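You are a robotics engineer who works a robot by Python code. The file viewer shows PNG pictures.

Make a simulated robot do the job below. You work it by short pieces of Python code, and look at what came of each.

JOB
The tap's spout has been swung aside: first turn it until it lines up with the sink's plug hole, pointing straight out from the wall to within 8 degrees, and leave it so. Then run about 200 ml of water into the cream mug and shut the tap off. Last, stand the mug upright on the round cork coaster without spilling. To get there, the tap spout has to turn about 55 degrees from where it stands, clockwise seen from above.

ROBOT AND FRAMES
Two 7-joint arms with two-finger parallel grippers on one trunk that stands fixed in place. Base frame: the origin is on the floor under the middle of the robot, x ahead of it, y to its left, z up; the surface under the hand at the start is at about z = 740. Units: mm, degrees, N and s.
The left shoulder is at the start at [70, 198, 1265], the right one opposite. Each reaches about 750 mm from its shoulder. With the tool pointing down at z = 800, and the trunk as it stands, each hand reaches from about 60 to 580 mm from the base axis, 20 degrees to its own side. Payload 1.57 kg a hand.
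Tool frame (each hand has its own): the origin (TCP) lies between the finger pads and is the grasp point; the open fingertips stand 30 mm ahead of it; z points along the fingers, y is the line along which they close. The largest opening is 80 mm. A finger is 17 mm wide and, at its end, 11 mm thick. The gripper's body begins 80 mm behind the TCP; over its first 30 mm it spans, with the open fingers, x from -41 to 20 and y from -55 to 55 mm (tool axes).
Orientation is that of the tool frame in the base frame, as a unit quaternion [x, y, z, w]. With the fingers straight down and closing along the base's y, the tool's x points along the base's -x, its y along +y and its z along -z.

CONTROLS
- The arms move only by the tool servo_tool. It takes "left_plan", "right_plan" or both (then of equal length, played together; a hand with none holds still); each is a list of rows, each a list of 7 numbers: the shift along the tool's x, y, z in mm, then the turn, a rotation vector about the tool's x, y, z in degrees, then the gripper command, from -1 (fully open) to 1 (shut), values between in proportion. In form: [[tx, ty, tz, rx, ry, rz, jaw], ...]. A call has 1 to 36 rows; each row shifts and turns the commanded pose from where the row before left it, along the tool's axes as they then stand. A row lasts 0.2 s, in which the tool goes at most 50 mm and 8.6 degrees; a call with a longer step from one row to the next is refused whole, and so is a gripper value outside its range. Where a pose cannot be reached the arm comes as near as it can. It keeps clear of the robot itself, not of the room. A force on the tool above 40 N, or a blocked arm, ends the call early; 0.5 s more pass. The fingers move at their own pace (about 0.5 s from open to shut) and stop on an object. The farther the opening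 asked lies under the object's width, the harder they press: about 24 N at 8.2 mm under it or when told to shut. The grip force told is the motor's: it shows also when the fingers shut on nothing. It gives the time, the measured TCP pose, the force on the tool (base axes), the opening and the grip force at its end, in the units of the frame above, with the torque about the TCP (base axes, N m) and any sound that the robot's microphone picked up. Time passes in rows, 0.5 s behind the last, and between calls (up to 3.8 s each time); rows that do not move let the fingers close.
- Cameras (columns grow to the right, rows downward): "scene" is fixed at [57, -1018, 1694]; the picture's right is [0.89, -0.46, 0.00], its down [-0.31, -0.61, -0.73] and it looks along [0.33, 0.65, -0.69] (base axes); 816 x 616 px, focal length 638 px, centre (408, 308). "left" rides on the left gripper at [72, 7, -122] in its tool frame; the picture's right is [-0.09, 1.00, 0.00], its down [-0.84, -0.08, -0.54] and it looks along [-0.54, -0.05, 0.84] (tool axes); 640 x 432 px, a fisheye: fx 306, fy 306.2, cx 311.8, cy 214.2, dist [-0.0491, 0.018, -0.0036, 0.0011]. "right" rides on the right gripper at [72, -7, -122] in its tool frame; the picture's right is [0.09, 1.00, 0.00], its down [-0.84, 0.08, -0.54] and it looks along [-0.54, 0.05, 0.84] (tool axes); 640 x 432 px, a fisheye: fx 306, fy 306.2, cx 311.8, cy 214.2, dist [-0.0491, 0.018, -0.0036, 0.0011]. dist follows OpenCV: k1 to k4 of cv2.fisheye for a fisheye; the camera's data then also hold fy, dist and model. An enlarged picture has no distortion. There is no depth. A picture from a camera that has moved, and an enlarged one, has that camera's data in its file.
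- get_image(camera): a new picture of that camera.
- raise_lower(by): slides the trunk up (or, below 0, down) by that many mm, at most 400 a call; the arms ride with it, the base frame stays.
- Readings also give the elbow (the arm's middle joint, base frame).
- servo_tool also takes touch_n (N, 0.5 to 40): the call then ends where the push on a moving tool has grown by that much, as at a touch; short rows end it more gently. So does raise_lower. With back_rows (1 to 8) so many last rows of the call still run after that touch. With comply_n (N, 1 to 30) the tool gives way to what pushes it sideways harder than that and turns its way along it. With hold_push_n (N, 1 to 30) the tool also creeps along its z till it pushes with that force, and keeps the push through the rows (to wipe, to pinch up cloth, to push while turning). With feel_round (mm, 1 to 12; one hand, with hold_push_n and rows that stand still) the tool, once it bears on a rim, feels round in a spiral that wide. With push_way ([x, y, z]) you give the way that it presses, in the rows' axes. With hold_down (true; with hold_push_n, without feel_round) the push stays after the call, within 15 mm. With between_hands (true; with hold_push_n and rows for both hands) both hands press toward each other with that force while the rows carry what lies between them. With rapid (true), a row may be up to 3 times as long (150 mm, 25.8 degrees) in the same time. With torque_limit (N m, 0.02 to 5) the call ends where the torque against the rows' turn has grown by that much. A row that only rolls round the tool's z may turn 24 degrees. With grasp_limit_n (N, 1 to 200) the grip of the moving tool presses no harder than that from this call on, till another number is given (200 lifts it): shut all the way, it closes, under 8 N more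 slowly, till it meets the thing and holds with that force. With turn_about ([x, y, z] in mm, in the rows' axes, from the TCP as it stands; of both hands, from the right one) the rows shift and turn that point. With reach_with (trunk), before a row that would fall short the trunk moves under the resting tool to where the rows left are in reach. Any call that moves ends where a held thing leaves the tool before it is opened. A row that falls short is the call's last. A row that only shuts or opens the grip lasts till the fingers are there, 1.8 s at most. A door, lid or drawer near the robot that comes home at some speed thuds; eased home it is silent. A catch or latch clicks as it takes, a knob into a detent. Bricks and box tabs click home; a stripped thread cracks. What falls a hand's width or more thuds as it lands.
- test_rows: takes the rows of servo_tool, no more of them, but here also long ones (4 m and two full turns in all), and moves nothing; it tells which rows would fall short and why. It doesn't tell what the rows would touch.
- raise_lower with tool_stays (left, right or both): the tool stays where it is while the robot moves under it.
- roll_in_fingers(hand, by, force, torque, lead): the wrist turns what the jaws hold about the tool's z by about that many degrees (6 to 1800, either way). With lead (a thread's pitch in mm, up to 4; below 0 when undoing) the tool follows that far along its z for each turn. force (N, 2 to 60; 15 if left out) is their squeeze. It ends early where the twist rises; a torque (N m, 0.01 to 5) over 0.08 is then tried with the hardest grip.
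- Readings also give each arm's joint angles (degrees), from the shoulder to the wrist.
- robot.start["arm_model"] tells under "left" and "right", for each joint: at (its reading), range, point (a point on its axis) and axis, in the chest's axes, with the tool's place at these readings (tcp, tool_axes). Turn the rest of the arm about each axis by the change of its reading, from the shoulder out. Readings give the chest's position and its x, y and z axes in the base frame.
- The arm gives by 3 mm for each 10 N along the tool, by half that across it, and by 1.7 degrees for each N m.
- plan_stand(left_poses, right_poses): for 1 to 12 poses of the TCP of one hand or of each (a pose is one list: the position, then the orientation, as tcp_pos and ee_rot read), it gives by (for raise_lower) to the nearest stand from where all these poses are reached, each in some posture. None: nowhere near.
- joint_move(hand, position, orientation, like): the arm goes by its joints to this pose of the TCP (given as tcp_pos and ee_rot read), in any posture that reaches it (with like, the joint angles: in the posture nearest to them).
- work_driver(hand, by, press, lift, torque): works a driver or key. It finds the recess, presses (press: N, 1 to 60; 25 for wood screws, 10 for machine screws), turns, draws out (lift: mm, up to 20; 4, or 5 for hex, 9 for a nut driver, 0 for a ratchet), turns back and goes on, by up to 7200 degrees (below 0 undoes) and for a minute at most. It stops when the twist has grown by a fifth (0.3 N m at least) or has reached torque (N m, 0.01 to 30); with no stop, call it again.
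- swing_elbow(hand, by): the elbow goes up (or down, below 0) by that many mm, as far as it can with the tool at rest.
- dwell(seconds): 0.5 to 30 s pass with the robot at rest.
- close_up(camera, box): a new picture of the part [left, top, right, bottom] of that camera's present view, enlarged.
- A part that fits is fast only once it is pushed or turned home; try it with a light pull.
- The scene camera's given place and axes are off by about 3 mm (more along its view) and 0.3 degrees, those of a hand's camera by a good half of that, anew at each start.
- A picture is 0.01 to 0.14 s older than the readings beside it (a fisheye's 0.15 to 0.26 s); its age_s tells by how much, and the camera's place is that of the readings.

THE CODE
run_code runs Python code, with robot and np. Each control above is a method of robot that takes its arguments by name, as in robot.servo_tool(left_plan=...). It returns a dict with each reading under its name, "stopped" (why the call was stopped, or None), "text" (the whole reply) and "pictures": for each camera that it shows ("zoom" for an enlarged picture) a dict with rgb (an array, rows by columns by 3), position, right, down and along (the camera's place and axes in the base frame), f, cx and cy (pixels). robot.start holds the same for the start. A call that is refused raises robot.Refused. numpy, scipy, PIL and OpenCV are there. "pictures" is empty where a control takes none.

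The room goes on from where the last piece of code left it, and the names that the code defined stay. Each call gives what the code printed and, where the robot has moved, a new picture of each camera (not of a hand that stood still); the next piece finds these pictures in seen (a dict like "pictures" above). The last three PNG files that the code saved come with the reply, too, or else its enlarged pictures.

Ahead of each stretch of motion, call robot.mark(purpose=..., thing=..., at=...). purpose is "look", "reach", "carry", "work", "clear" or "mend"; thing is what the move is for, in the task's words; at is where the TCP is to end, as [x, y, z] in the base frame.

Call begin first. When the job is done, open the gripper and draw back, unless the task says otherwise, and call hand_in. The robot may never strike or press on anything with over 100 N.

Request:
begin()

```text
The code runs in /workdir/runs/start0.
time_s: 0.0
left_tcp_pos: [388.9, -40.3, 1277.7]
left_ee_rot: [0.0, 1.0, 0.001, -0.001]
left_ft_force: [-0.1, -0.5, 0.2]
left_torque: [0.01, 0.0, -0.03]
left_opening: 80.1
left_grasp_force: 0.1
left_joint angles: [118.0, 11.7, -76.1, 90.1, 118.9, -107.6, 86.5]
left_elbow: [287.6, 221.2, 1387.9]
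right_tcp_pos: [370.2, -395.6, 1345.1]
right_ee_rot: [0.001, 1.0, -0.001, -0.001]
right_ft_force: [-0.1, 0.5, 0.3]
right_torque: [-0.01, 0.0, -0.01]
right_opening: 80.0
right_grasp_force: 0.1
right_joint angles: [0.3, 131.4, 23.5, 86.4, 133.1, -110.1, 13.3]
right_elbow: [92.9, -380.0, 1437.5]
trunk travel left (down, up): [-839.0, 101.0]
chest position: [2.7, -0.8, 1265.3]
chest axes: [[1.0, 0.0004, -0.0022], [-0.0004, 1.0, 0.0013], [0.0022, -0.0013, 1.0]]
at 0 s; pictures: scene, right, left
```

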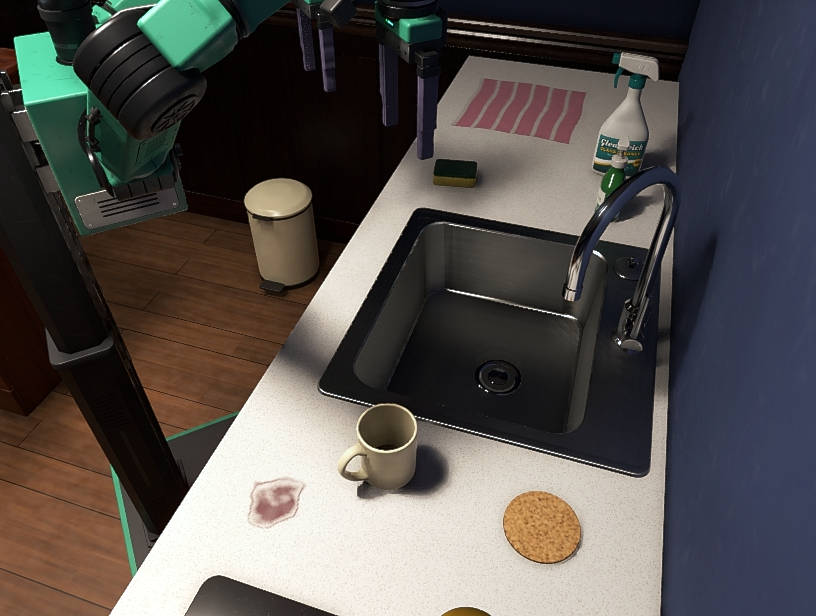

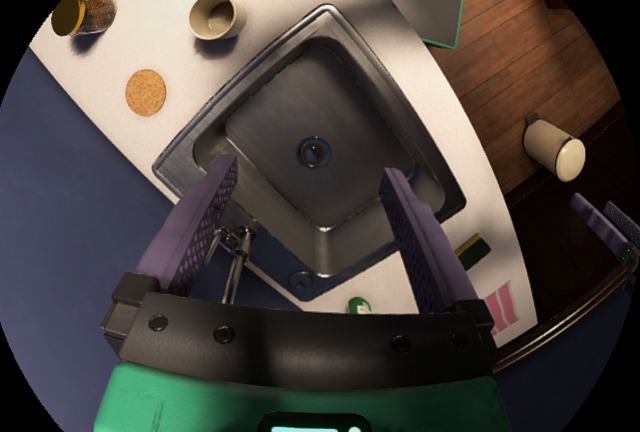

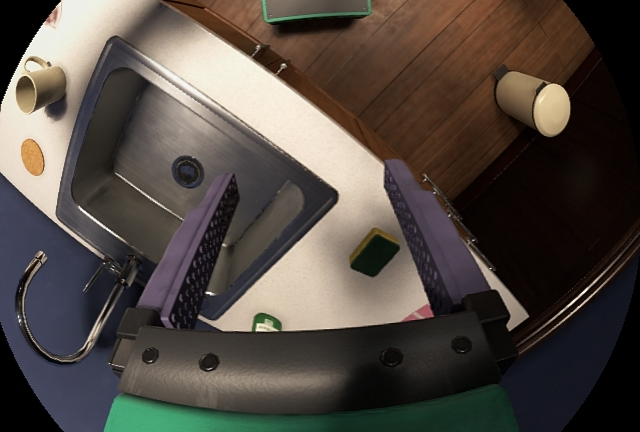

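```python
import json
s=robot.start
print(s.keys())
for k,v in s['pictures'].items():
    print(k,{a:b for a,b in v.items() if a!='rgb'})
print(json.dumps(s['arm_model'],default=lambda o:o.tolist()))
r=robot.close_up(camera='scene',box=[530,150,710,370]); z1=r['pictures']['zoom']
print({a:b for a,b in z1.items() if a!='rgb'}, z1['rgb'].shape)
r=robot.close_up(camera='scene',box=[320,385,460,505]); z2=r['pictures']['zoom']
r=robot.close_up(camera='left',box=[0,220,180,380]); z3=r['pictures']['zoom']
```

```text
dict_keys(['stopped', 'text', 'time_s', 'left_tcp_pos', 'left_ee_rot', 'left_ft_force', 'left_torque', 'left_opening', 'left_grasp_force', 'left_joint angles', 'left_elbow', 'right_tcp_pos', 'right_ee_rot', 'right_ft_force', 'right_torque', 'right_opening', 'right_grasp_force', 'right_joint angles', 'right_elbow', 'trunk travel left (down, up)', 'chest position', 'chest axes', 'pictures', 'arm_model'])
scene {'position': array([   57., -1018.,  1694.]), 'right': array([ 0.8901, -0.4558,  0.    ]), 'down': array([-0.3129, -0.6111, -0.7271]), 'along': array([ 0.3314,  0.6472, -0.6866]), 'f': 637.5, 'cx': 408.0, 'cy': 308.0, 'age_s': 0.055}
right {'position': array([ 299.8, -402.1, 1464.8]), 'right': array([-9.260e-02,  9.957e-01,  3.000e-04]), 'down': array([0.8361, 0.0776, 0.5432]), 'along': array([ 0.5409,  0.0505, -0.8397]), 'f': 306.0, 'cx': 311.8, 'cy': 214.2, 'fy': 306.2, 'dist': array([-0.0491,  0.018 , -0.0036,  0.0011]), 'model': 'fisheye', 'age_s': 0.169}
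left {'position': array([ 317.3,  -34.8, 1399.6]), 'right': array([9.150e-02, 9.958e-01, 8.000e-04]), 'down': array([ 0.8377, -0.0774,  0.5406]), 'along': array([ 0.5384, -0.0488, -0.8412]), 'f': 306.0, 'cx': 311.8, 'cy': 214.2, 'fy': 306.2, 'dist': array([-0.0491,  0.018 , -0.0036,  0.0011]), 'model': 'fisheye', 'age_s': 0.168}
{"left": {"at": [118.04, 11.66, -76.14, 90.11, 118.86, -107.6, 86.45], "range": [[-66.0, 170.0], [-23.0, 147.0], [-147.0, 147.0], [2.0, 144.0], [-164.0, 164.0], [-115.0, 115.0], [-172.0, 172.0]], "point": [[67.2, 135.2, 0.3], [67.2, 200.0, 0.2], [132.0, 215.2, 34.8], [284.6, 224.3, 124.1], [313.9, 143.1, 164.7], [382.5, -37.7, 223.9], [382.7, -37.8, 168.9]], "axis": [[0.0, -1.0, 0.0013], [-0.4721, 0.0012, 0.8816], [-0.8634, -0.2028, -0.4621], [0.501, -0.2356, -0.8327], [-0.0583, 0.9508, -0.3041], [-0.9981, -0.0623, -0.0033], [-0.0034, 0.0016, 1.0]], "slides": [false, false, false, false, false, false, false], "tcp": [383.3, -38.1, 13.9], "tool_axes": [[-1.0, -0.0004, -0.0034], [-0.0004, 1.0, -0.0016], [0.0034, -0.0016, -1.0]]}, "right": {"at": [0.32, 131.44, 23.52, 86.44, 133.08, -110.11, 13.33], "range": [[-66.0, 170.0], [-23.0, 147.0], [-147.0, 147.0], [2.0, 144.0], [-164.0, 164.0], [-115.0, 115.0], [-172.0, 172.0]], "point": [[67.2, -131.9, 0.6], [67.2, -196.7, 0.7], [66.9, -252.8, 50.4], [91.4, -376.4, 174.8], [172.9, -377.8, 224.3], [363.1, -391.5, 291.6], [363.3, -391.6, 236.6]], "axis": [[0.0, -1.0, 0.0013], [-1.0, 0.0, -0.0078], [-0.0052, -0.7488, 0.6628], [-0.4044, 0.6077, 0.6835], [0.9125, 0.2175, 0.3465], [0.231, -0.973, 0.0025], [0.0034, -0.0018, -1.0]], "slides": [false, false, false, false, false, false, false], "tcp": [363.8, -391.9, 81.6], "tool_axes": [[-1.0, -0.0004, -0.0034], [-0.0004, 1.0, -0.0018], [0.0034, -0.0018, -1.0]]}}
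{'position': array([   57., -1018.,  1694.]), 'right': array([ 0.8901, -0.4558,  0.    ]), 'down': array([-0.3129, -0.6111, -0.7271]), 'along': array([ 0.3314,  0.6472, -0.6866]), 'f': 1785.1, 'cx': -185.6, 'cy': 442.4, 'age_s': 0.055} (616, 816, 3)
at 0 s; pictures: 002_zoom.png, 003_zoom.png, 004_zoom.png
```

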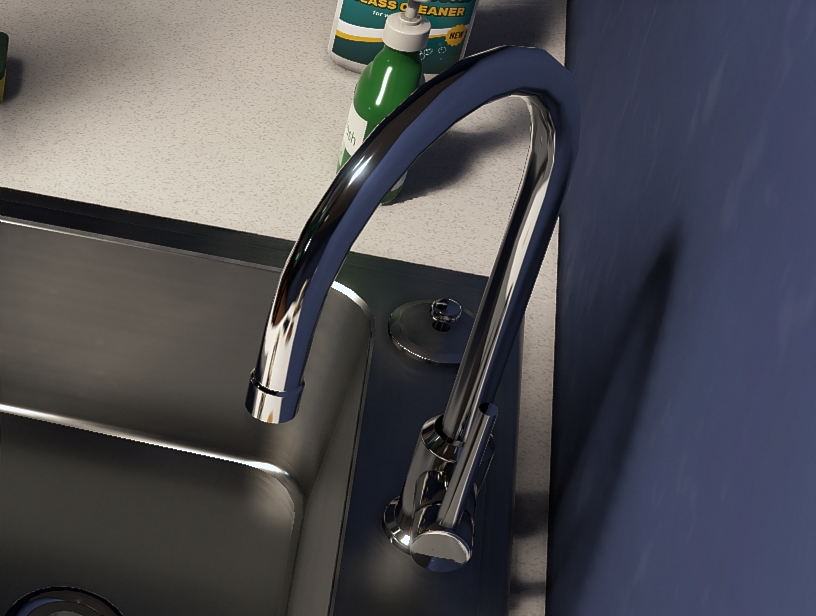

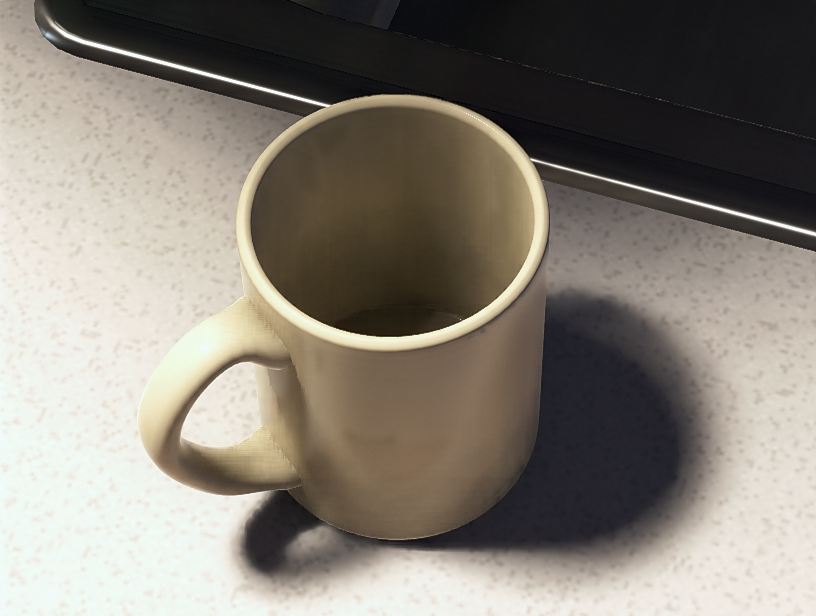

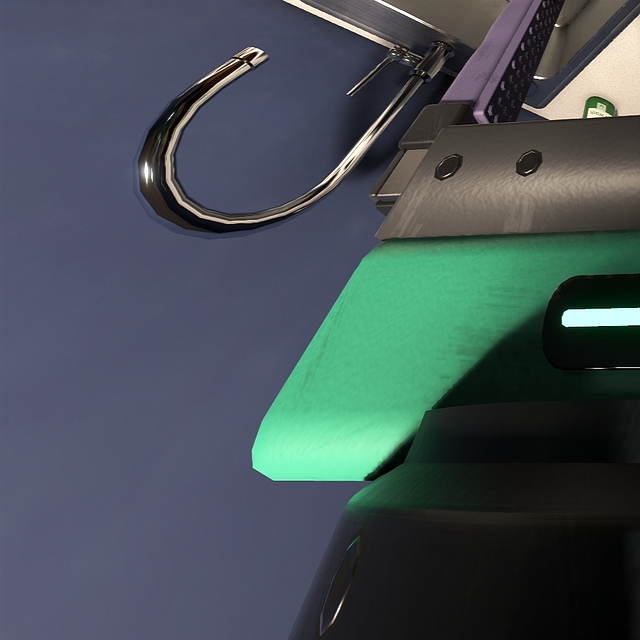

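```python
import cv2
from PIL import Image
from scipy.spatial.transform import Rotation as R
from scipy.optimize import least_squares
np.set_printoptions(precision=2,suppress=True)
def ray(c,u,v):
    if c.get('model')=='fisheye':
        K=np.array([[c['f'],0,c['cx']],[0,c['fy'],c['cy']],[0,0,1.]])
        xd=(u-c['cx'])/c['f']; yd=(v-c['cy'])/c['fy']; td=np.hypot(xd,yd); t=td; k=c['dist']
        for i in range(30):
            t=td/(1+k[0]*t**2+k[1]*t**4+k[2]*t**6+k[3]*t**8)
        d=np.cos(t)*np.array(c['along'])+np.sin(t)*(xd*np.array(c['right'])+yd*np.array(c['down']))/max(td,1e-9)
    else:
        d=np.array(c['along'])+(u-c['cx'])/c['f']*np.array(c['right'])+(v-c['cy'])/c.get('fy',c['f'])*np.array(c['down'])
    return np.array(c['position'],float),d/np.linalg.norm(d)
def proj(c,P):
    P=np.atleast_2d(np.array(P,float))-c['position']
    x=P@c['right'];y=P@c['down'];z=P@c['along']
    if c.get('model')=='fisheye':
        r=np.hypot(x,y);t=np.arctan2(r,z);k=c['dist']
        td=t*(1+k[0]*t**2+k[1]*t**4+k[2]*t**6+k[3]*t**8)
        return np.stack([c['cx']+c['f']*td*x/r,c['cy']+c['fy']*td*y/r],1)
    return np.stack([c['cx']+c['f']*x/z,c['cy']+c.get('fy',c['f'])*y/z],1)
def onz(c,u,v,z):
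    o,d=ray(c,u,v); return o+d*(z-o[2])/d[2]
def tri(*obs):
    A=np.zeros((3,3));b=np.zeros(3);rs=[]
    for c,u,v in obs:
        o,d=ray(c,u,v);M=np.eye(3)-np.outer(d,d);A+=M;b+=M@o;rs.append((o,M))
    P=np.linalg.solve(A,b)
    return P,np.array([np.linalg.norm(M@(P-o)) for o,M in rs])
S=s['pictures']['scene'];L0=s['pictures']['left'];R0=s['pictures']['right']
print('drain',tri((S,498,377),(R0,314,152),(L0,188,171)))
print('coaster',tri((S,541.5,526.5),(R0,145.5,92),(L0,33,157)))
print('mug rim',tri((S,387,427),(R0,212,18),(L0,26,93)))
print('spout tip',tri((z1,273,412),(z3,262,54)))
print('lever tip',tri((z1,488,407),(z3,350,94)))
print('sponge',tri((S,455,168),(L0,375,253)))
print({a:b for a,b in z3.items() if a!='rgb'})
r=robot.close_up(camera='left',box=[70,240,150,310]); z4=r['pictures']['zoom']
r=robot.close_up(camera='right',box=[190,205,280,305]); z5=r['pictures']['zoom']
r=robot.close_up(camera='scene',box=[590,280,680,365]); z6=r['pictures']['zoom']
```

```text
drain (array([ 583.31, -371.62,  737.56]), array([2.54, 2.84, 0.52]))
coaster (array([ 399.88, -730.05,  909.85]), array([1.6 , 2.96, 1.75]))
mug rim (array([ 261.89, -556.  , 1003.06]), array([1.2 , 4.1 , 4.03]))
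spout tip (array([ 545.16, -552.31, 1113.94]), array([1.32, 1.32]))
lever tip (array([ 683.7 , -564.15, 1067.4 ]), array([0.79, 0.79]))
sponge (array([723.97,  57.08, 934.27]), array([3.4, 3.4]))
{'position': array([ 317.3,  -34.8, 1399.6]), 'right': array([0.09, 1.  , 0.  ]), 'down': array([ 0.84, -0.08,  0.54]), 'along': array([ 0.54, -0.05, -0.84]), 'f': 301.3, 'cx': 646.0, 'cy': -6.4, 'age_s': 0.168}
at 0 s; pictures: 005_zoom.png, 006_zoom.png, 007_zoom.png
```

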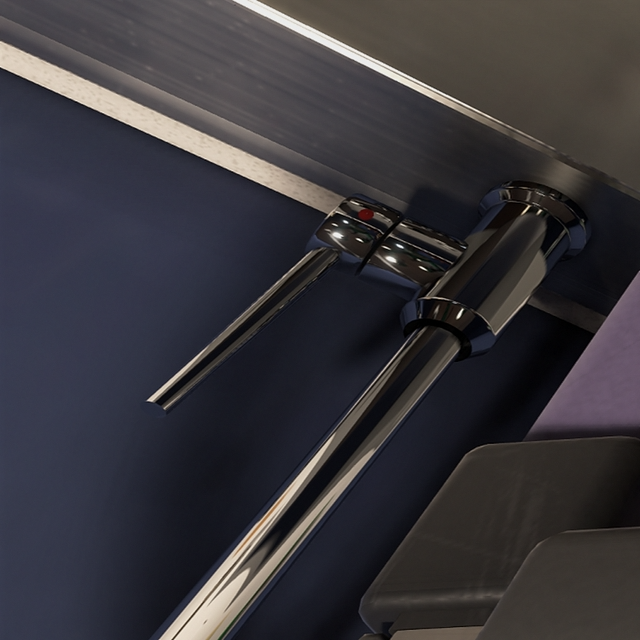

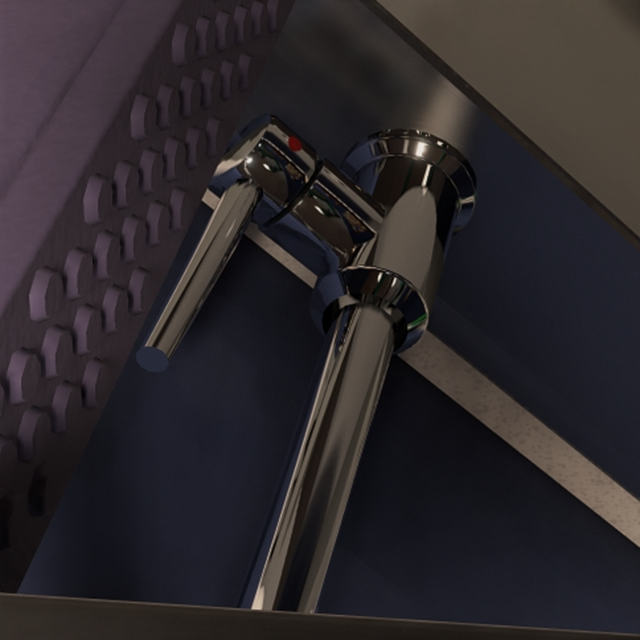

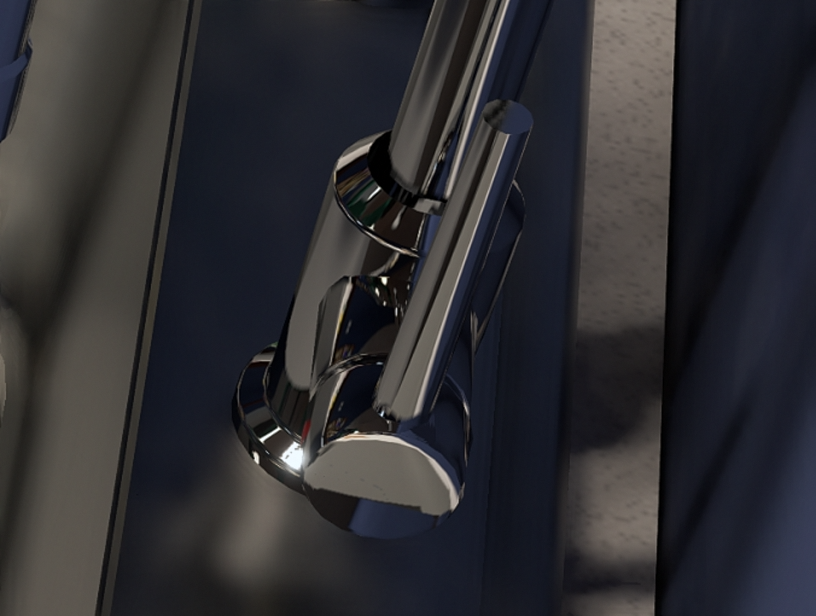

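```python
print('lever tip',tri((z6,508,117),(z4,156,407),(z5,152,359)))
print('lever root',tri((z6,402,410),(z4,328,254),(z5,245,190)))
print('red dot',tri((z4,366,213),(z5,295,143)))
print('riser root',tri((z6,428,172),(z4,440,338),(z5,366,322)))
print('hub end',tri((z6,383,485),(z4,322,226),(z5,240,158)))
# sink corners
print('sink c1',tri((S,318,390),(R0,328,3),(L0,113,35)))
print('sink c2',tri((S,648,477),(R0,151,170),(L0,56,218)))
print('sink c3',tri((S,416,208),(R0,467,205),(L0,339,196)))
for p in [(112,612),(468,56),(662,612),(679,82),(330,397),(640,475),(649,465),(661,290)]:
    print(p,onz(S,*p,906))
r=robot.close_up(camera='right',box=[175,0,260,60]); z7=r['pictures']['zoom']
r=robot.close_up(camera='left',box=[5,45,85,125]); z8=r['pictures']['zoom']
r=robot.close_up(camera='left',box=[0,235,110,370]); z9=r['pictures']['zoom']
```

```text
lever tip (array([ 683.55, -564.37, 1067.33]), array([0.88, 1.81, 2.31]))
lever root (array([ 687.64, -560.65,  977.48]), array([0.91, 1.84, 2.29]))
red dot (array([ 673.63, -543.51,  966.81]), array([1.38, 1.38]))
riser root (array([ 729.29, -517.07,  994.07]), array([0.76, 2.3 , 2.07]))
hub end (array([ 681.02, -566.87,  965.43]), array([2.25, 2.73, 3.59]))
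sink c1 (array([ 223.02, -381.07,  909.34]), array([0.52, 1.6 , 2.06]))
sink c2 (array([ 576.69, -737.1 ,  910.77]), array([1.52, 4.19, 3.46]))
sink c3 (array([594.64,  -9.66, 911.69]), array([2.1 , 2.04, 0.16]))
(112, 612) [-119.23 -585.29  906.  ]
(468, 56) [1120.73  651.77  906.  ]
(662, 612) [ 466.38 -885.17  906.  ]
(679, 82) [1565.07  213.3   906.  ]
(330, 397) [ 235.79 -400.43  906.  ]
(640, 475) [ 572.13 -729.38  906.  ]
(649, 465) [ 594.82 -722.71  906.  ]
(661, 290) [ 877.43 -445.91  906.  ]
at 0 s; pictures: 008_zoom.png, 009_zoom.png, 010_zoom.png
```

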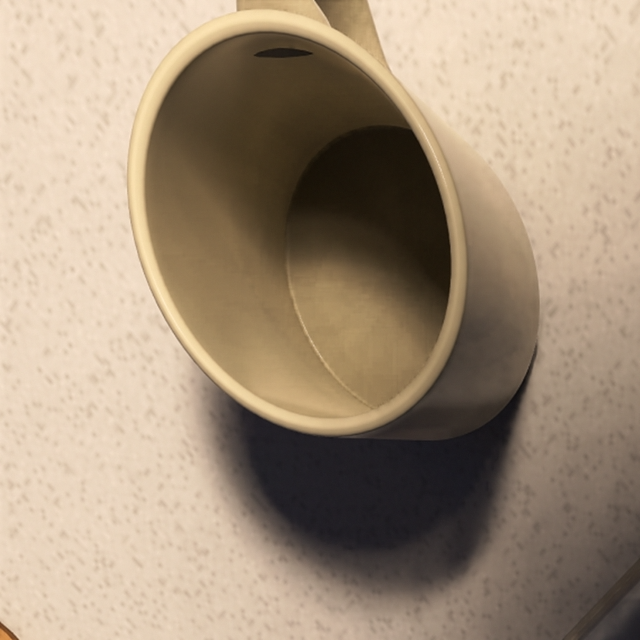

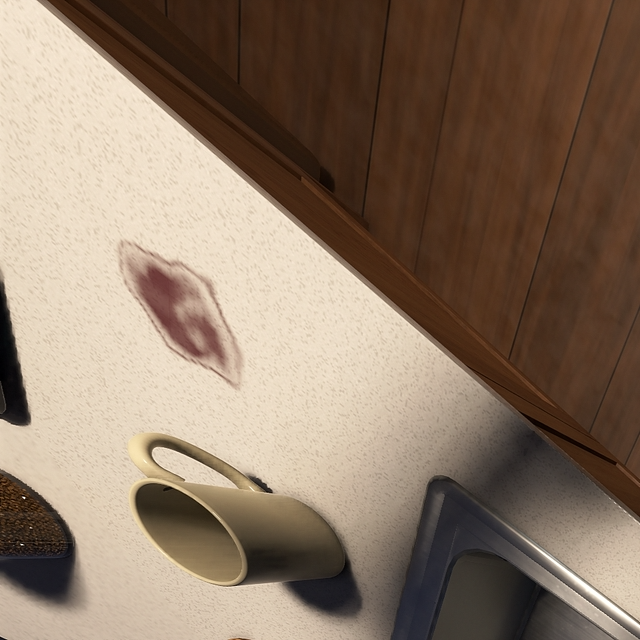

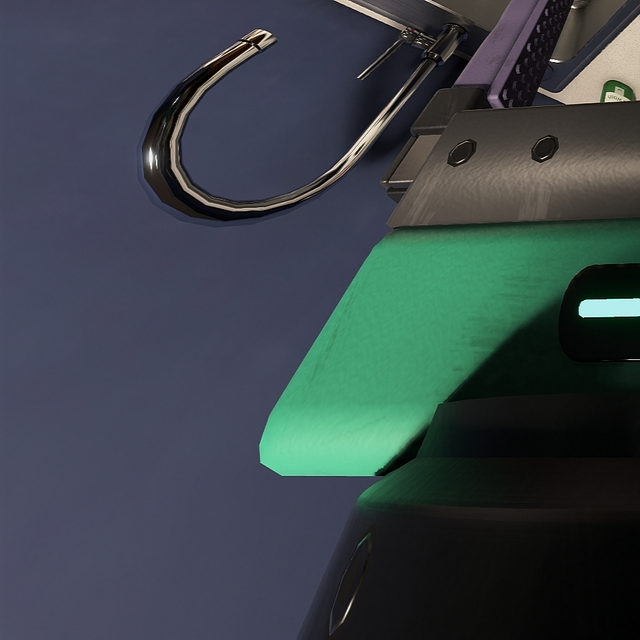

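```python
def circ(c,r,n=360):
    t=np.linspace(0,2*np.pi,n,endpoint=False)
    return np.stack([c[0]+r*np.cos(t),c[1]+r*np.sin(t),np.full(n,c[2])],1)
rim_s=[(237,222),(550,222),(395,94),(390,351),(280,138),(508,141),(506,311),(276,308)]
rim_r=[(128,185),(270,9),(467,260),(340,436),(160,68),(400,85),(440,370),(190,365)]
rim_l=[(128,495),(150,477),(248,565),(225,586),(215,508),(160,555)]
def res(p):
    out=[]
    for c,pts in((z2,rim_s),(z7,rim_r),(z8,rim_l)):
        for u,v in pts:
            P=onz(c,u,v,p[2]); out.append(np.hypot(*(P[:2]-p[:2]))-p[3])
    return out
f=least_squares(res,[262,-556,1003,41]);print(f.x,np.array(f.fun))
for c,pts in((z2,rim_s),(z7,rim_r),(z8,rim_l)):
    P=np.array([onz(c,u,v,f.x[2]) for u,v in pts])
    g=least_squares(lambda p:np.hypot(P[:,0]-p[0],P[:,1]-p[1])-p[2],[262,-556,41]);print(g.x)
r=robot.close_up(camera='scene',box=[455,345,545,410]); z10=r['pictures']['zoom']
r=robot.close_up(camera='right',box=[285,122,345,182]); z11=r['pictures']['zoom']
r=robot.close_up(camera='scene',box=[480,480,610,575]); z12=r['pictures']['zoom']
```

```text
[ 260.76 -558.49 1005.54   40.09] [-0.81  0.72 -1.4   0.99 -1.9  -2.09  1.51 -0.19 -4.09 -1.11  2.59  0.38
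 -3.96  1.24  1.7  -0.9   2.04  1.14 -1.83 -0.75  1.66  5.08]
[ 260.6  -560.16   39.65]
[ 261.64 -555.54   39.49]
[ 259.7  -560.54   41.27]
at 0 s; pictures: 011_zoom.png, 012_zoom.png, 013_zoom.png
```

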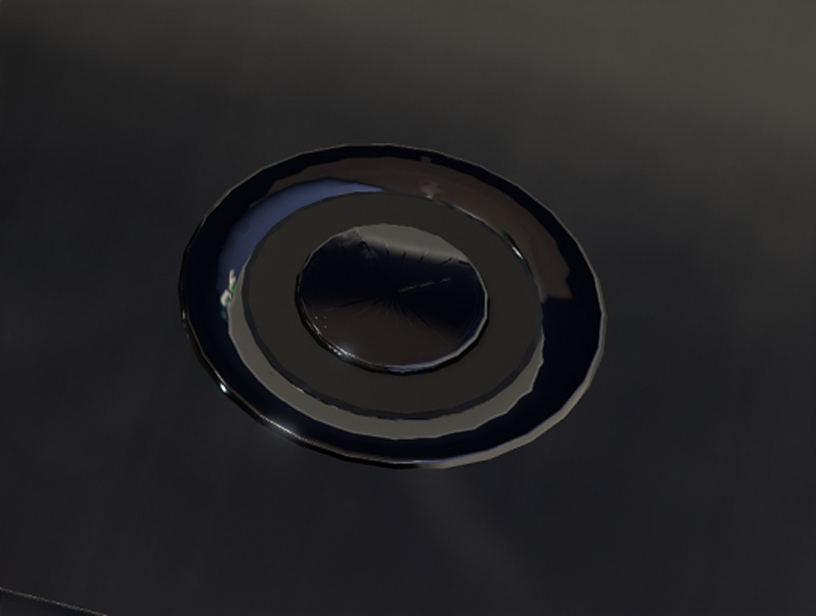

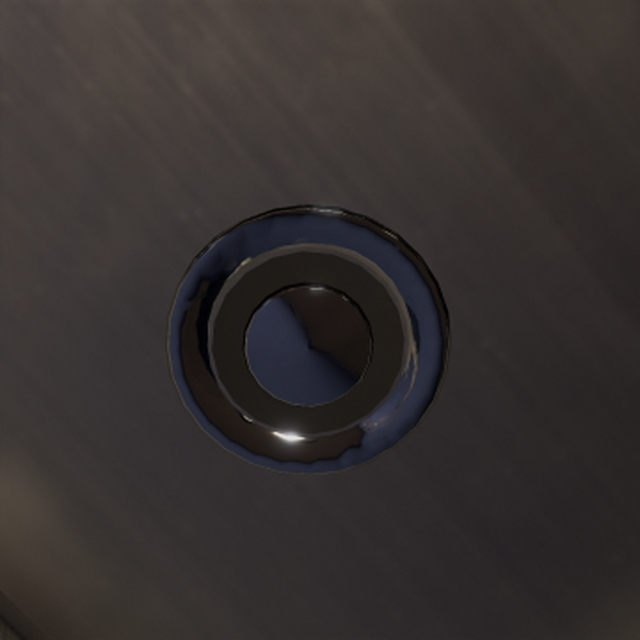

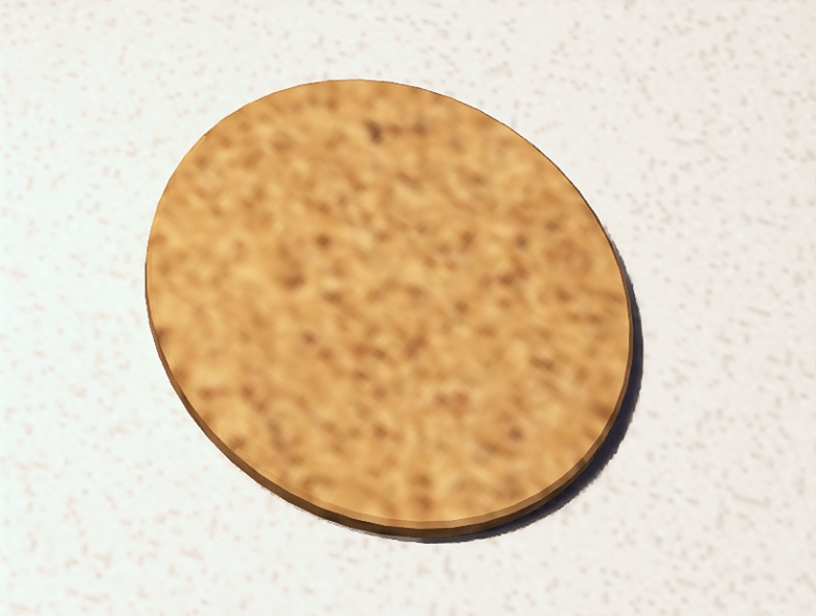

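```python
# small bundle adjustment of the three start cameras
obs={
'drain':[('S',z10,393,306),('R',z11,308.5,339.5)],
'ltip':[('S',z6,508,117),('L',z4,156,407),('R',z5,152,359)],
'dot':[('L',z4,366,213),('R',z5,295,143)],
'riser':[('S',z6,428,172),('L',z4,440,338),('R',z5,366,322)],
'rim':[('S',z2,393,221),('R',z7,299,224),('L',z8,190,532)],
'tip':[('S',z1,273,408),('L',z9,268,37)],
}
r=robot.close_up(camera='left',box=[165,150,211,196]); za=r['pictures']['zoom']
r=robot.close_up(camera='right',box=[115,60,180,125]); zb=r['pictures']['zoom']
r=robot.close_up(camera='left',box=[10,132,60,182]); zc=r['pictures']['zoom']
```

```text
at 0 s; pictures: 014_zoom.png, 015_zoom.png, 016_zoom.png
```

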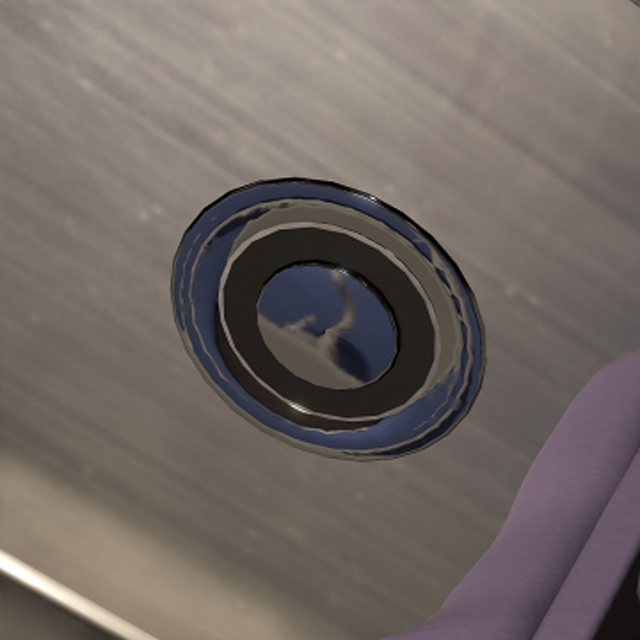

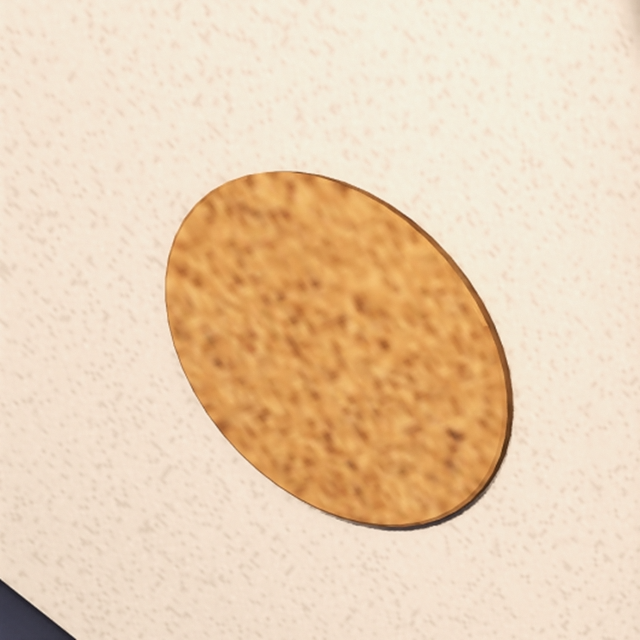

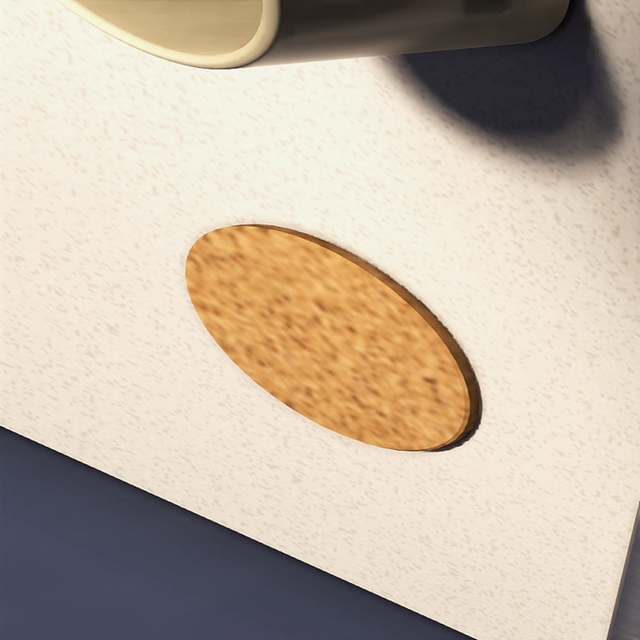

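```python
obs['drain'].append(('L',za,329,320))
obs['spot']=[('S',z12,374,131),('R',zb,455,435),('L',zc,430,381)]
obs['c3']=[('S',S,416,208),('R',R0,467,205),('L',L0,339,196)]
del obs['rim']
def adj(c,p):
    c=dict(c);M=R.from_rotvec(np.radians(p[:3])).as_matrix()
    for k in('right','down','along'):c[k]=M@c[k]
    c['position']=c['position']+p[3:];return c
names=list(obs)
P0=np.array([tri(*[o[1:] for o in obs[n]])[0] for n in names])
def res(x):
    cp={'S':x[:6],'L':x[6:12],'R':x[12:18]};P=x[18:].reshape(-1,3);out=[]
    for n,Pp in zip(names,P):
        for k,c,u,v in obs[n]:
            o,d=ray(adj(c,cp[k]),u,v);e=(Pp-o)-d*((Pp-o)@d);out+=list(e/({'c3':2.5,'tip':2,'riser':1}.get(n,0.4)))
    out+=list(x[:3]/.3)+list(x[3:6]/3)+list(x[6:9]/.2)+list(x[9:12]/2)+list(x[12:15]/.2)+list(x[15:18]/2)
    return out
f=least_squares(res,np.r_[np.zeros(18),P0.ravel()])
CP={'S':f.x[:6],'L':f.x[6:12],'R':f.x[12:18]};print(CP)
PT=dict(zip(names,f.x[18:].reshape(-1,3)));print(PT,f.cost)
aS=lambda c:adj(c,CP['S']);aL=lambda c:adj(c,CP['L']);aR=lambda c:adj(c,CP['R'])
def fitc(sets,x0):
    def res(p):
        return [np.hypot(*(onz(c,u,v,p[2])[:2]-p[:2]))-p[3] for c,pts in sets for u,v in pts]
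    f=least_squares(res,x0);return f.x,np.std(f.fun)
print('rim',fitc([(aS(z2),rim_s),(aR(z7),rim_r),(aL(z8),rim_l[:4])],[262,-556,1003,41]))
print('coaster',fitc([(aS(z12),[(146,275),(352,79),(632,325),(425,529)]),(aR(zb),[(165,296),(287,171),(508,395),(390,526)]),(aL(zc),[(185,270),(243,224),(470,400),(415,450)])],[400,-730,910,50]))
print('drain r',fitc([(aS(z10),[(179,290),(370,143),(607,320),(415,469)]),(aR(z11),[(166,335),(305,205),(451,340),(312,474)])],[583,-371,738,43]))
print('lever root',tri((aS(z6),402,410),(aL(z4),328,254),(aR(z5),245,190)))
print('stain',tri((aS(S),305,484),(aL(z8),240,389)))
for z in (900,905,910):print(z,onz(aS(z2),395,540,z))
print('handle',tri((aS(z2),165,400),(aL(z8),142,443)), tri((aS(z2),272,330),(aL(z8),168,480)))
```

```text
{'S': array([ 0.06,  0.1 , -0.06,  0.44,  0.3 , -0.11]), 'L': array([ 0.17, -0.01, -0.03,  0.34,  0.06, -1.49]), 'R': array([-0.1 , -0.04,  0.07, -0.54, -0.19,  1.54])}
{'drain': array([ 586.09, -371.65,  736.03]), 'ltip': array([ 684.42, -564.34, 1065.84]), 'dot': array([ 677.55, -546.15,  961.35]), 'riser': array([ 730.27, -516.87,  992.43]), 'tip': array([ 544.95, -550.59, 1113.92]), 'spot': array([ 419.2 , -698.91,  914.53]), 'c3': array([595.11,  -8.52, 910.73])} 2.778808442542144
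rim (array([ 260.8 , -557.94, 1003.55,   39.86]), np.float64(0.67528954634562))
coaster (array([ 399.93, -730.41,  912.98,   50.14]), np.float64(0.23362975330050337))
drain r (array([ 586.61, -371.43,  737.21,   45.91]), np.float64(0.3657621403662562))
lever root (array([ 688.53, -560.52,  975.76]), array([0.13, 0.12, 0.03]))
stain (array([ 146.16, -528.16,  908.6 ]), array([0.05, 0.05]))
900 [ 245.89 -584.58  900.  ]
905 [ 244.71 -587.31  905.  ]
910 [ 243.52 -590.03  910.  ]
handle (array([ 192.91, -566.46,  980.54]), array([0.57, 0.57])) (array([ 221.29, -562.73,  986.04]), array([2.42, 2.42]))
at 0 s; pictures: none, as the robot has not moved
```

```python
RIS=np.array([730.3,-516.9]); 
def spout(ang,reach=188,zc=1160,ztip=1112,n=40):
    u=np.array([np.cos(np.radians(ang)),np.sin(np.radians(ang))]);r=reach/2
    pts=[[*RIS,z] for z in np.linspace(992,zc,n//2)]
    pts+=[[*(RIS+u*(r-r*np.cos(t))),zc+r*np.sin(t)] for t in np.linspace(0,np.pi,n)]
    pts+=[[*(RIS+u*reach),z] for z in np.linspace(zc,ztip,n//5)]
    return np.array(pts)
cl_s=[(275,385),(290,310),(322,235),(375,165),(440,102),(510,70),(550,90),(553,160),(520,260),(480,370)]
cl_l=[(245,47),(200,82),(170,120),(158,160),(175,195),(225,213),(290,203),(340,170),(400,100)]
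def res(p):
    C=spout(p[0],p[1],p[2],1105,600);o=[]
    for c,pts in((aS(z1),cl_s),(aL(z9),cl_l)):
        uv=proj(c,C)
        o+=[np.min(np.linalg.norm(uv-q,axis=1)) for q in pts]
    return o
f=least_squares(res,[190.5,188,1160],diff_step=1e-3);print(f.x,np.array(f.fun))
def overlay(c,P,name,col=(255,0,0)):
    im=np.ascontiguousarray(c['rgb']).copy()
    for u,v in proj(c,P):
        if np.isfinite(u) and abs(u)<5000 and abs(v)<5000: cv2.circle(im,(int(round(u)),int(round(v))),1,col,-1)
    Image.fromarray(im).save(name)
overlay(aS(z1),spout(*f.x),'o1.png');overlay(aL(z9),spout(*f.x),'o2.png')
SP=f.x
```

```text
[ 190.07  191.29 1165.38] [1.43 1.64 2.53 1.67 2.11 2.04 1.67 4.4  3.95 1.06 1.71 1.63 2.14 1.4
 1.72 0.05 1.11 0.24 0.71]
at 0 s; pictures: o1.png, o2.png
```

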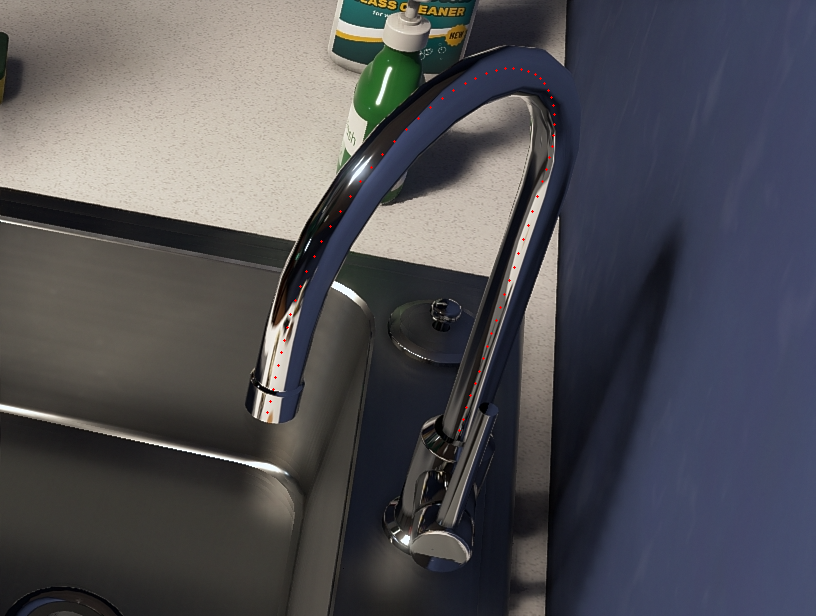

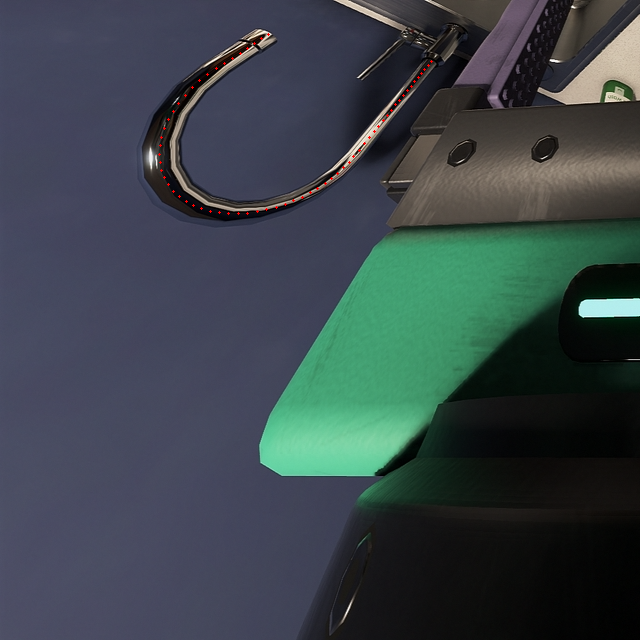

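```python
r=robot.close_up(camera='left',box=[24,53,56,78]); zh=r['pictures']['zoom']
MUG=np.array([260.8,-557.9]); HA=187.2
def rectify(c,o,ex,ey,xr,yr,sc=6):
    xs=np.arange(xr[0],xr[1],1/sc);ys=np.arange(yr[1],yr[0],-1/sc)
    X,Y=np.meshgrid(xs,ys);P=o+X.reshape(-1,1)*ex+Y.reshape(-1,1)*ey
    uv=proj(c,P).astype(np.float32).reshape(*X.shape,2)
    im=cv2.remap(np.ascontiguousarray(c['rgb']),uv[...,0],uv[...,1],cv2.INTER_LINEAR)
    for x in range(int(np.ceil(xr[0]/10))*10,int(xr[1]),10):
        u=int((x-xr[0])*sc);cv2.line(im,(u,0),(u,im.shape[0]),(0,200,255),1);cv2.putText(im,str(x),(u+2,12),0,.4,(255,0,0))
    for y in range(int(np.ceil(yr[0]/10))*10,int(yr[1]),10):
        v=int((yr[1]-y)*sc);cv2.line(im,(0,v),(im.shape[1],v),(0,200,255),1);cv2.putText(im,str(y),(2,v-2),0,.4,(255,0,0))
    return im
hd=np.array([np.cos(np.radians(HA)),np.sin(np.radians(HA)),0]);Z=np.array([0,0,1.])
ims=[rectify(c,np.r_[MUG,0],hd,Z,(20,95),(900,1015)) for c in (aS(z2),aL(zh))]
Image.fromarray(np.hstack(ims)).save('h.png')
Image.fromarray(zh['rgb']).save('h2.png')

AM=s['arm_model']
def fk(hand,q,chest=None):
    m=AM[hand];Rm=np.eye(3);t=np.zeros(3);pts=[]
    for i in range(7):
        p=np.array(m['point'][i]);a=np.array(m['axis'][i]);pts.append(Rm@p+t)
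        Ri=R.from_rotvec(a/np.linalg.norm(a)*np.radians(q[i]-m['at'][i])).as_matrix()
        t=t+Rm@(p-Ri@p);Rm=Rm@Ri
    c=np.array(s['chest position']) if chest is None else np.array([2.7,-.8,chest])
    return Rm@np.array(m['tcp'])+t+c,Rm@np.array(m['tool_axes']).T,np.array(pts)+c
def ori(yaw,tilt,roll=0):
    # tilt from straight down toward heading yaw
    return (R.from_euler('z',yaw,degrees=True)*R.from_euler('y',-tilt,degrees=True)*R.from_quat([0,1,0,0])*R.from_euler('z',roll,degrees=True))
def pose(p,o):return list(map(float,p))+list(map(float,o.as_quat()))
for nm,p,o in [('sp0',[544,-550,1150],ori(10,50)),('sp1',[596,-382,1150],ori(-45,50)),('mug',[200,-566,960],ori(7,30)),('sink',[540,-362,790],ori(-20,30)),('lever',[685,-564,1050],ori(-35,75)),('lever45',[685,-564,1050],ori(-45,80)),('coaster',[365,-680,965],ori(-55,30))]:
    print(nm,robot.plan_stand(right_poses=[pose(p,o)])['text'])
```

```text
sp0 by: 0.0
sp1 by: 0.0
mug by: 0.0
sink by: -100.0
lever by: -100.0
lever45 by: -200.0
coaster by: -100.0
at 0 s; pictures: scene, h.png, h2.png
```

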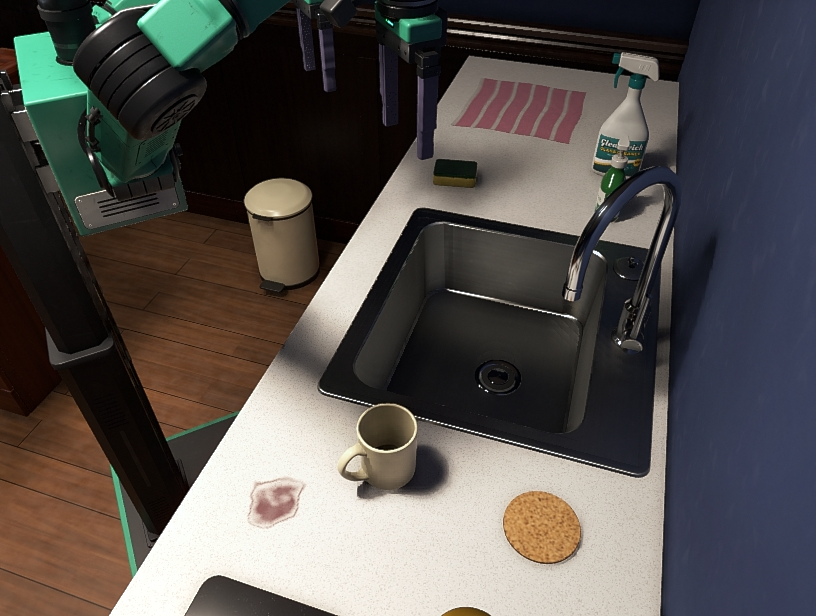

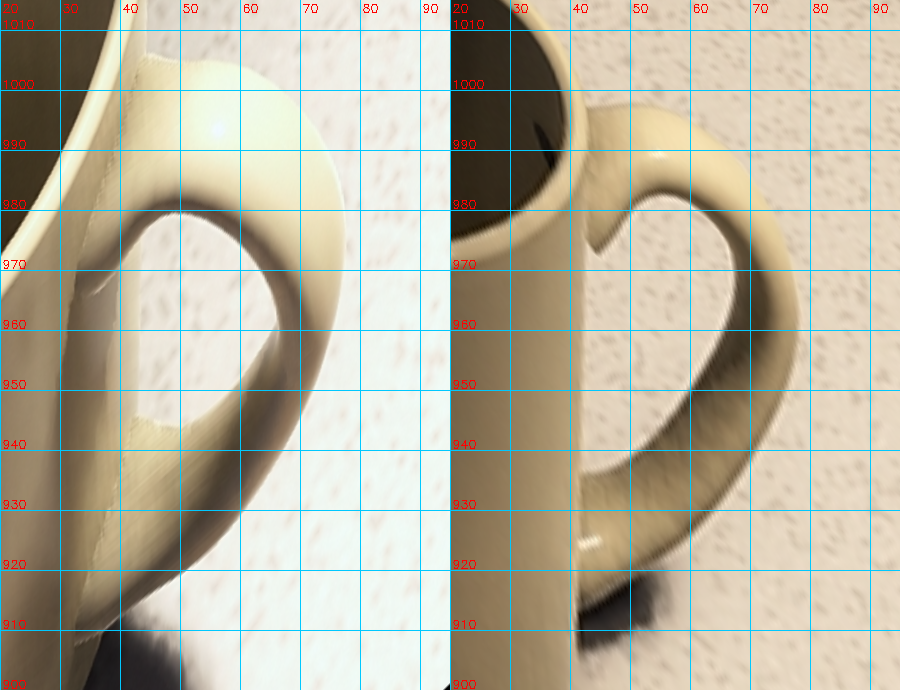

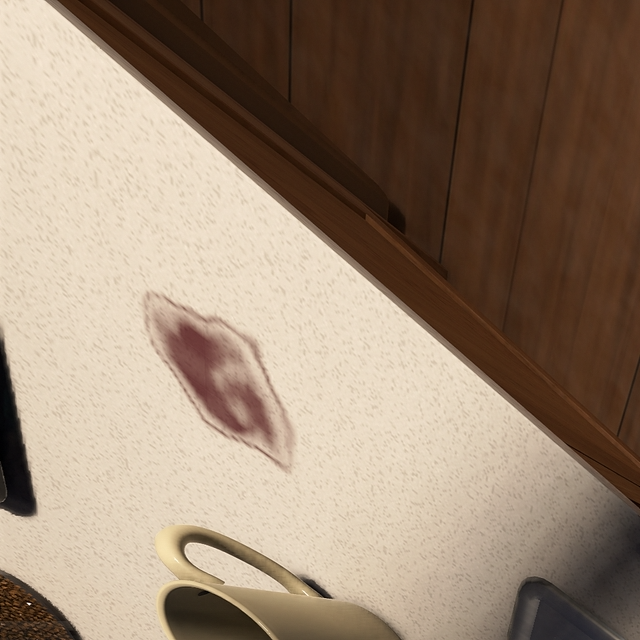

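```python
from scipy.spatial.transform import Slerp
from scipy.interpolate import CubicSpline
st=dict(s)
def upd(r,show=True):
    st.update({k:v for k,v in r.items() if k!='pictures'})
    if show: print('\n'.join(l for l in r['text'].split('\n') if not l.startswith('left_') and not l.startswith('chest axes')))
    return r
def cur():return np.array(st['right_tcp_pos'],float),R.from_quat(st['right_ee_rot'])
def jaw(mm):return float(np.clip(1-mm/40,-1,1))
def torows(poses,start=None):
    p,o=start or cur();rows=[]
    for q,u,j in poses:
        rows.append([*map(float,o.inv().apply(np.array(q)-p)),*map(float,(o.inv()*u).as_rotvec(degrees=True)),float(j)]);p,o=np.array(q,float),u
    return rows
def bez(ctrl,n=400):
    from math import comb
    C=np.array(ctrl,float);k=len(C)-1;t=np.linspace(0,1,n)[:,None]
    return sum(comb(k,i)*t**i*(1-t)**(k-i)*C[i] for i in range(k+1))
def ease(n,a=.3,b=.35):
    t=(np.arange(n)+.5)/n;v=np.minimum(1,np.minimum(t/a,(1-t)/b));v=np.sin(v*np.pi/2)**1.3
    return np.cumsum(v)/v.sum()
def path(ctrl,o1,j0,j1,vmax=42,wmax=7.8,rot=(0,1),jw=(0,.7),start=None,nmin=3,a=.3,b=.35):
    p,o=start or cur();B=bez([p]+list(ctrl));sl=np.r_[0,np.cumsum(np.linalg.norm(np.diff(B,axis=0),axis=1))]+np.linspace(0,1e-6,len(B));sl/=sl[-1]
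    SL=Slerp([0,1],R.concatenate([o,o1]))
    for n in range(nmin,80):
        e=ease(n,a,b)
        poses=[(np.array([np.interp(x,sl,B[:,i]) for i in range(3)]),SL(float(np.clip((x-rot[0])/(rot[1]-rot[0]),0,1))),j0+(j1-j0)*float(np.clip((x-jw[0])/(jw[1]-jw[0]),0,1))) for x in e]
        A=np.array(torows(poses,(p,o)))
        if np.linalg.norm(A[:,:3],axis=1).max()<=vmax and np.linalg.norm(A[:,3:6],axis=1).max()<=wmax:break
    return poses
def hv(a):return np.array([np.cos(np.radians(a)),np.sin(np.radians(a)),0.])
print('drain direction',np.degrees(np.arctan2(*(PT['drain'][:2]-RIS)[::-1])))
e=onz(aS(S),679,82,907)-onz(aS(S),662,612,907);print('wall',np.degrees(np.arctan2(e[1],e[0])))
e=onz(aS(S),468,56,907)-onz(aS(S),112,612,907);print('edge',np.degrees(np.arctan2(e[1],e[0])))
NW=hv(135);AW=hv(45)
for p in [(356,365),(420,235),(460,224),(590,250),(400,398),(560,433),(590,400),(607,275),(668,330)]:
    q=onz(aS(S),*p,910)-np.r_[RIS,0];print(p,'out',round(q@NW),'along',round(q@AW))
G=np.r_[RIS,1145]+189.5*hv(190.2)
allp=[pose(G,ori(10,60)),pose([596,-382,1145],ori(-45,60)),pose([195,-566,959],ori(7,25)),pose([530,-390,788],ori(7,25)),pose([685,-564,1050],ori(-45,75)),pose([365,-674,965],ori(-55,25)),pose([365,-674,1010],ori(-55,25))]
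print(robot.plan_stand(right_poses=allp)['text'])
for p in allp:
    w=np.array(p[:3])-210*R.from_quat(p[3:]).apply([0,0,1]);print(w,[round(np.linalg.norm(w-[70,-198,z])) for z in (1265,1165,1125,1085)])
q=list(AM['right']['at'])
for q4 in (2,10,20,30,40):
    q[3]=q4;_,_,pts=fk('right',q);print(q4,np.linalg.norm(pts[5]-pts[1]))
```

```text
drain direction 134.79492644167416
wall 44.94378678160272
edge 44.85964475816469
(356, 365) out 417 along -195
(420, 235) out 420 along 174
(460, 224) out 352 along 235
(590, 250) out 85 along 229
(400, 398) out 327 along -238
(560, 433) out 80 along -228
(590, 400) out 44 along -152
(607, 275) out 46 along 161
(668, 330) out -67 along 44
by: None
[ 364.69 -582.04 1250.  ] [484, 491, 500, 511]
[ 467.4 -253.4 1250. ] [402, 410, 420, 434]
[ 106.91 -576.82 1149.32] [398, 381, 381, 386]
[ 441.91 -400.82  978.32] [512, 463, 448, 437]
[ 541.57 -420.57 1104.35] [546, 525, 522, 522]
[ 314.1  -601.3  1155.32] [484, 472, 472, 477]
[ 314.1  -601.3  1200.32] [476, 473, 477, 485]
2 539.5671492762725
10 544.1987342436789
20 546.3004664882592
30 544.2907739865628
40 538.1854685368409
at 0 s; pictures: scene
```

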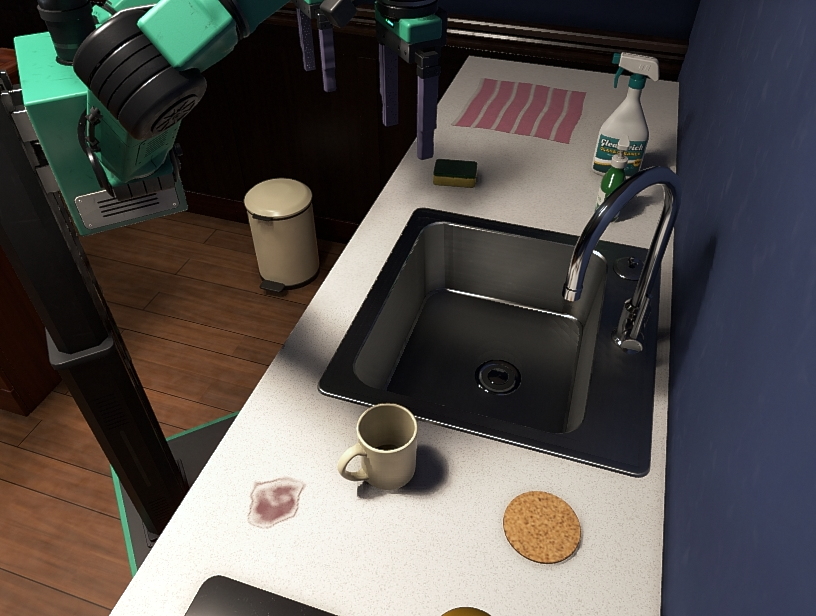

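```python
for p in allp: print(np.round(p[:3]),robot.plan_stand(right_poses=[p])['text'])
for yaw in (-30,-35,-40,-45):
    print(yaw,[robot.plan_stand(right_poses=allp[:4]+allp[5:]+[pose([685,-564,1050],ori(yaw,t))])['text'] for t in (70,75,80,85)])
o0=ori(10,60);zt=o0.apply([0,0,1])
ps=path([[385,-500,1290],G-130*zt,G],o0,-1,-1,rot=(0,.8))
print(len(ps),robot.test_rows(right_plan=torows(ps))['text'])
```

```text
[ 544. -550. 1145.] by: 0.0
[ 596. -382. 1145.] by: 0.0
[ 195. -566.  959.] by: 0.0
[ 530. -390.  788.] by: -200.0
[ 685. -564. 1050.] by: None
[ 365. -674.  965.] by: -100.0
[ 365. -674. 1010.] by: 0.0
-30 ['by: -100.0', 'by: -100.0', 'by: -100.0', 'by: -100.0']
-35 ['by: -100.0', 'by: -100.0', 'by: -100.0', 'by: -100.0']
-40 ['by: None', 'by: -100.0', 'by: -100.0', 'by: -100.0']
-45 ['by: None', 'by: None', 'by: -200.0', 'by: -200.0']
14 every row is in reach
at 0 s; pictures: scene
```

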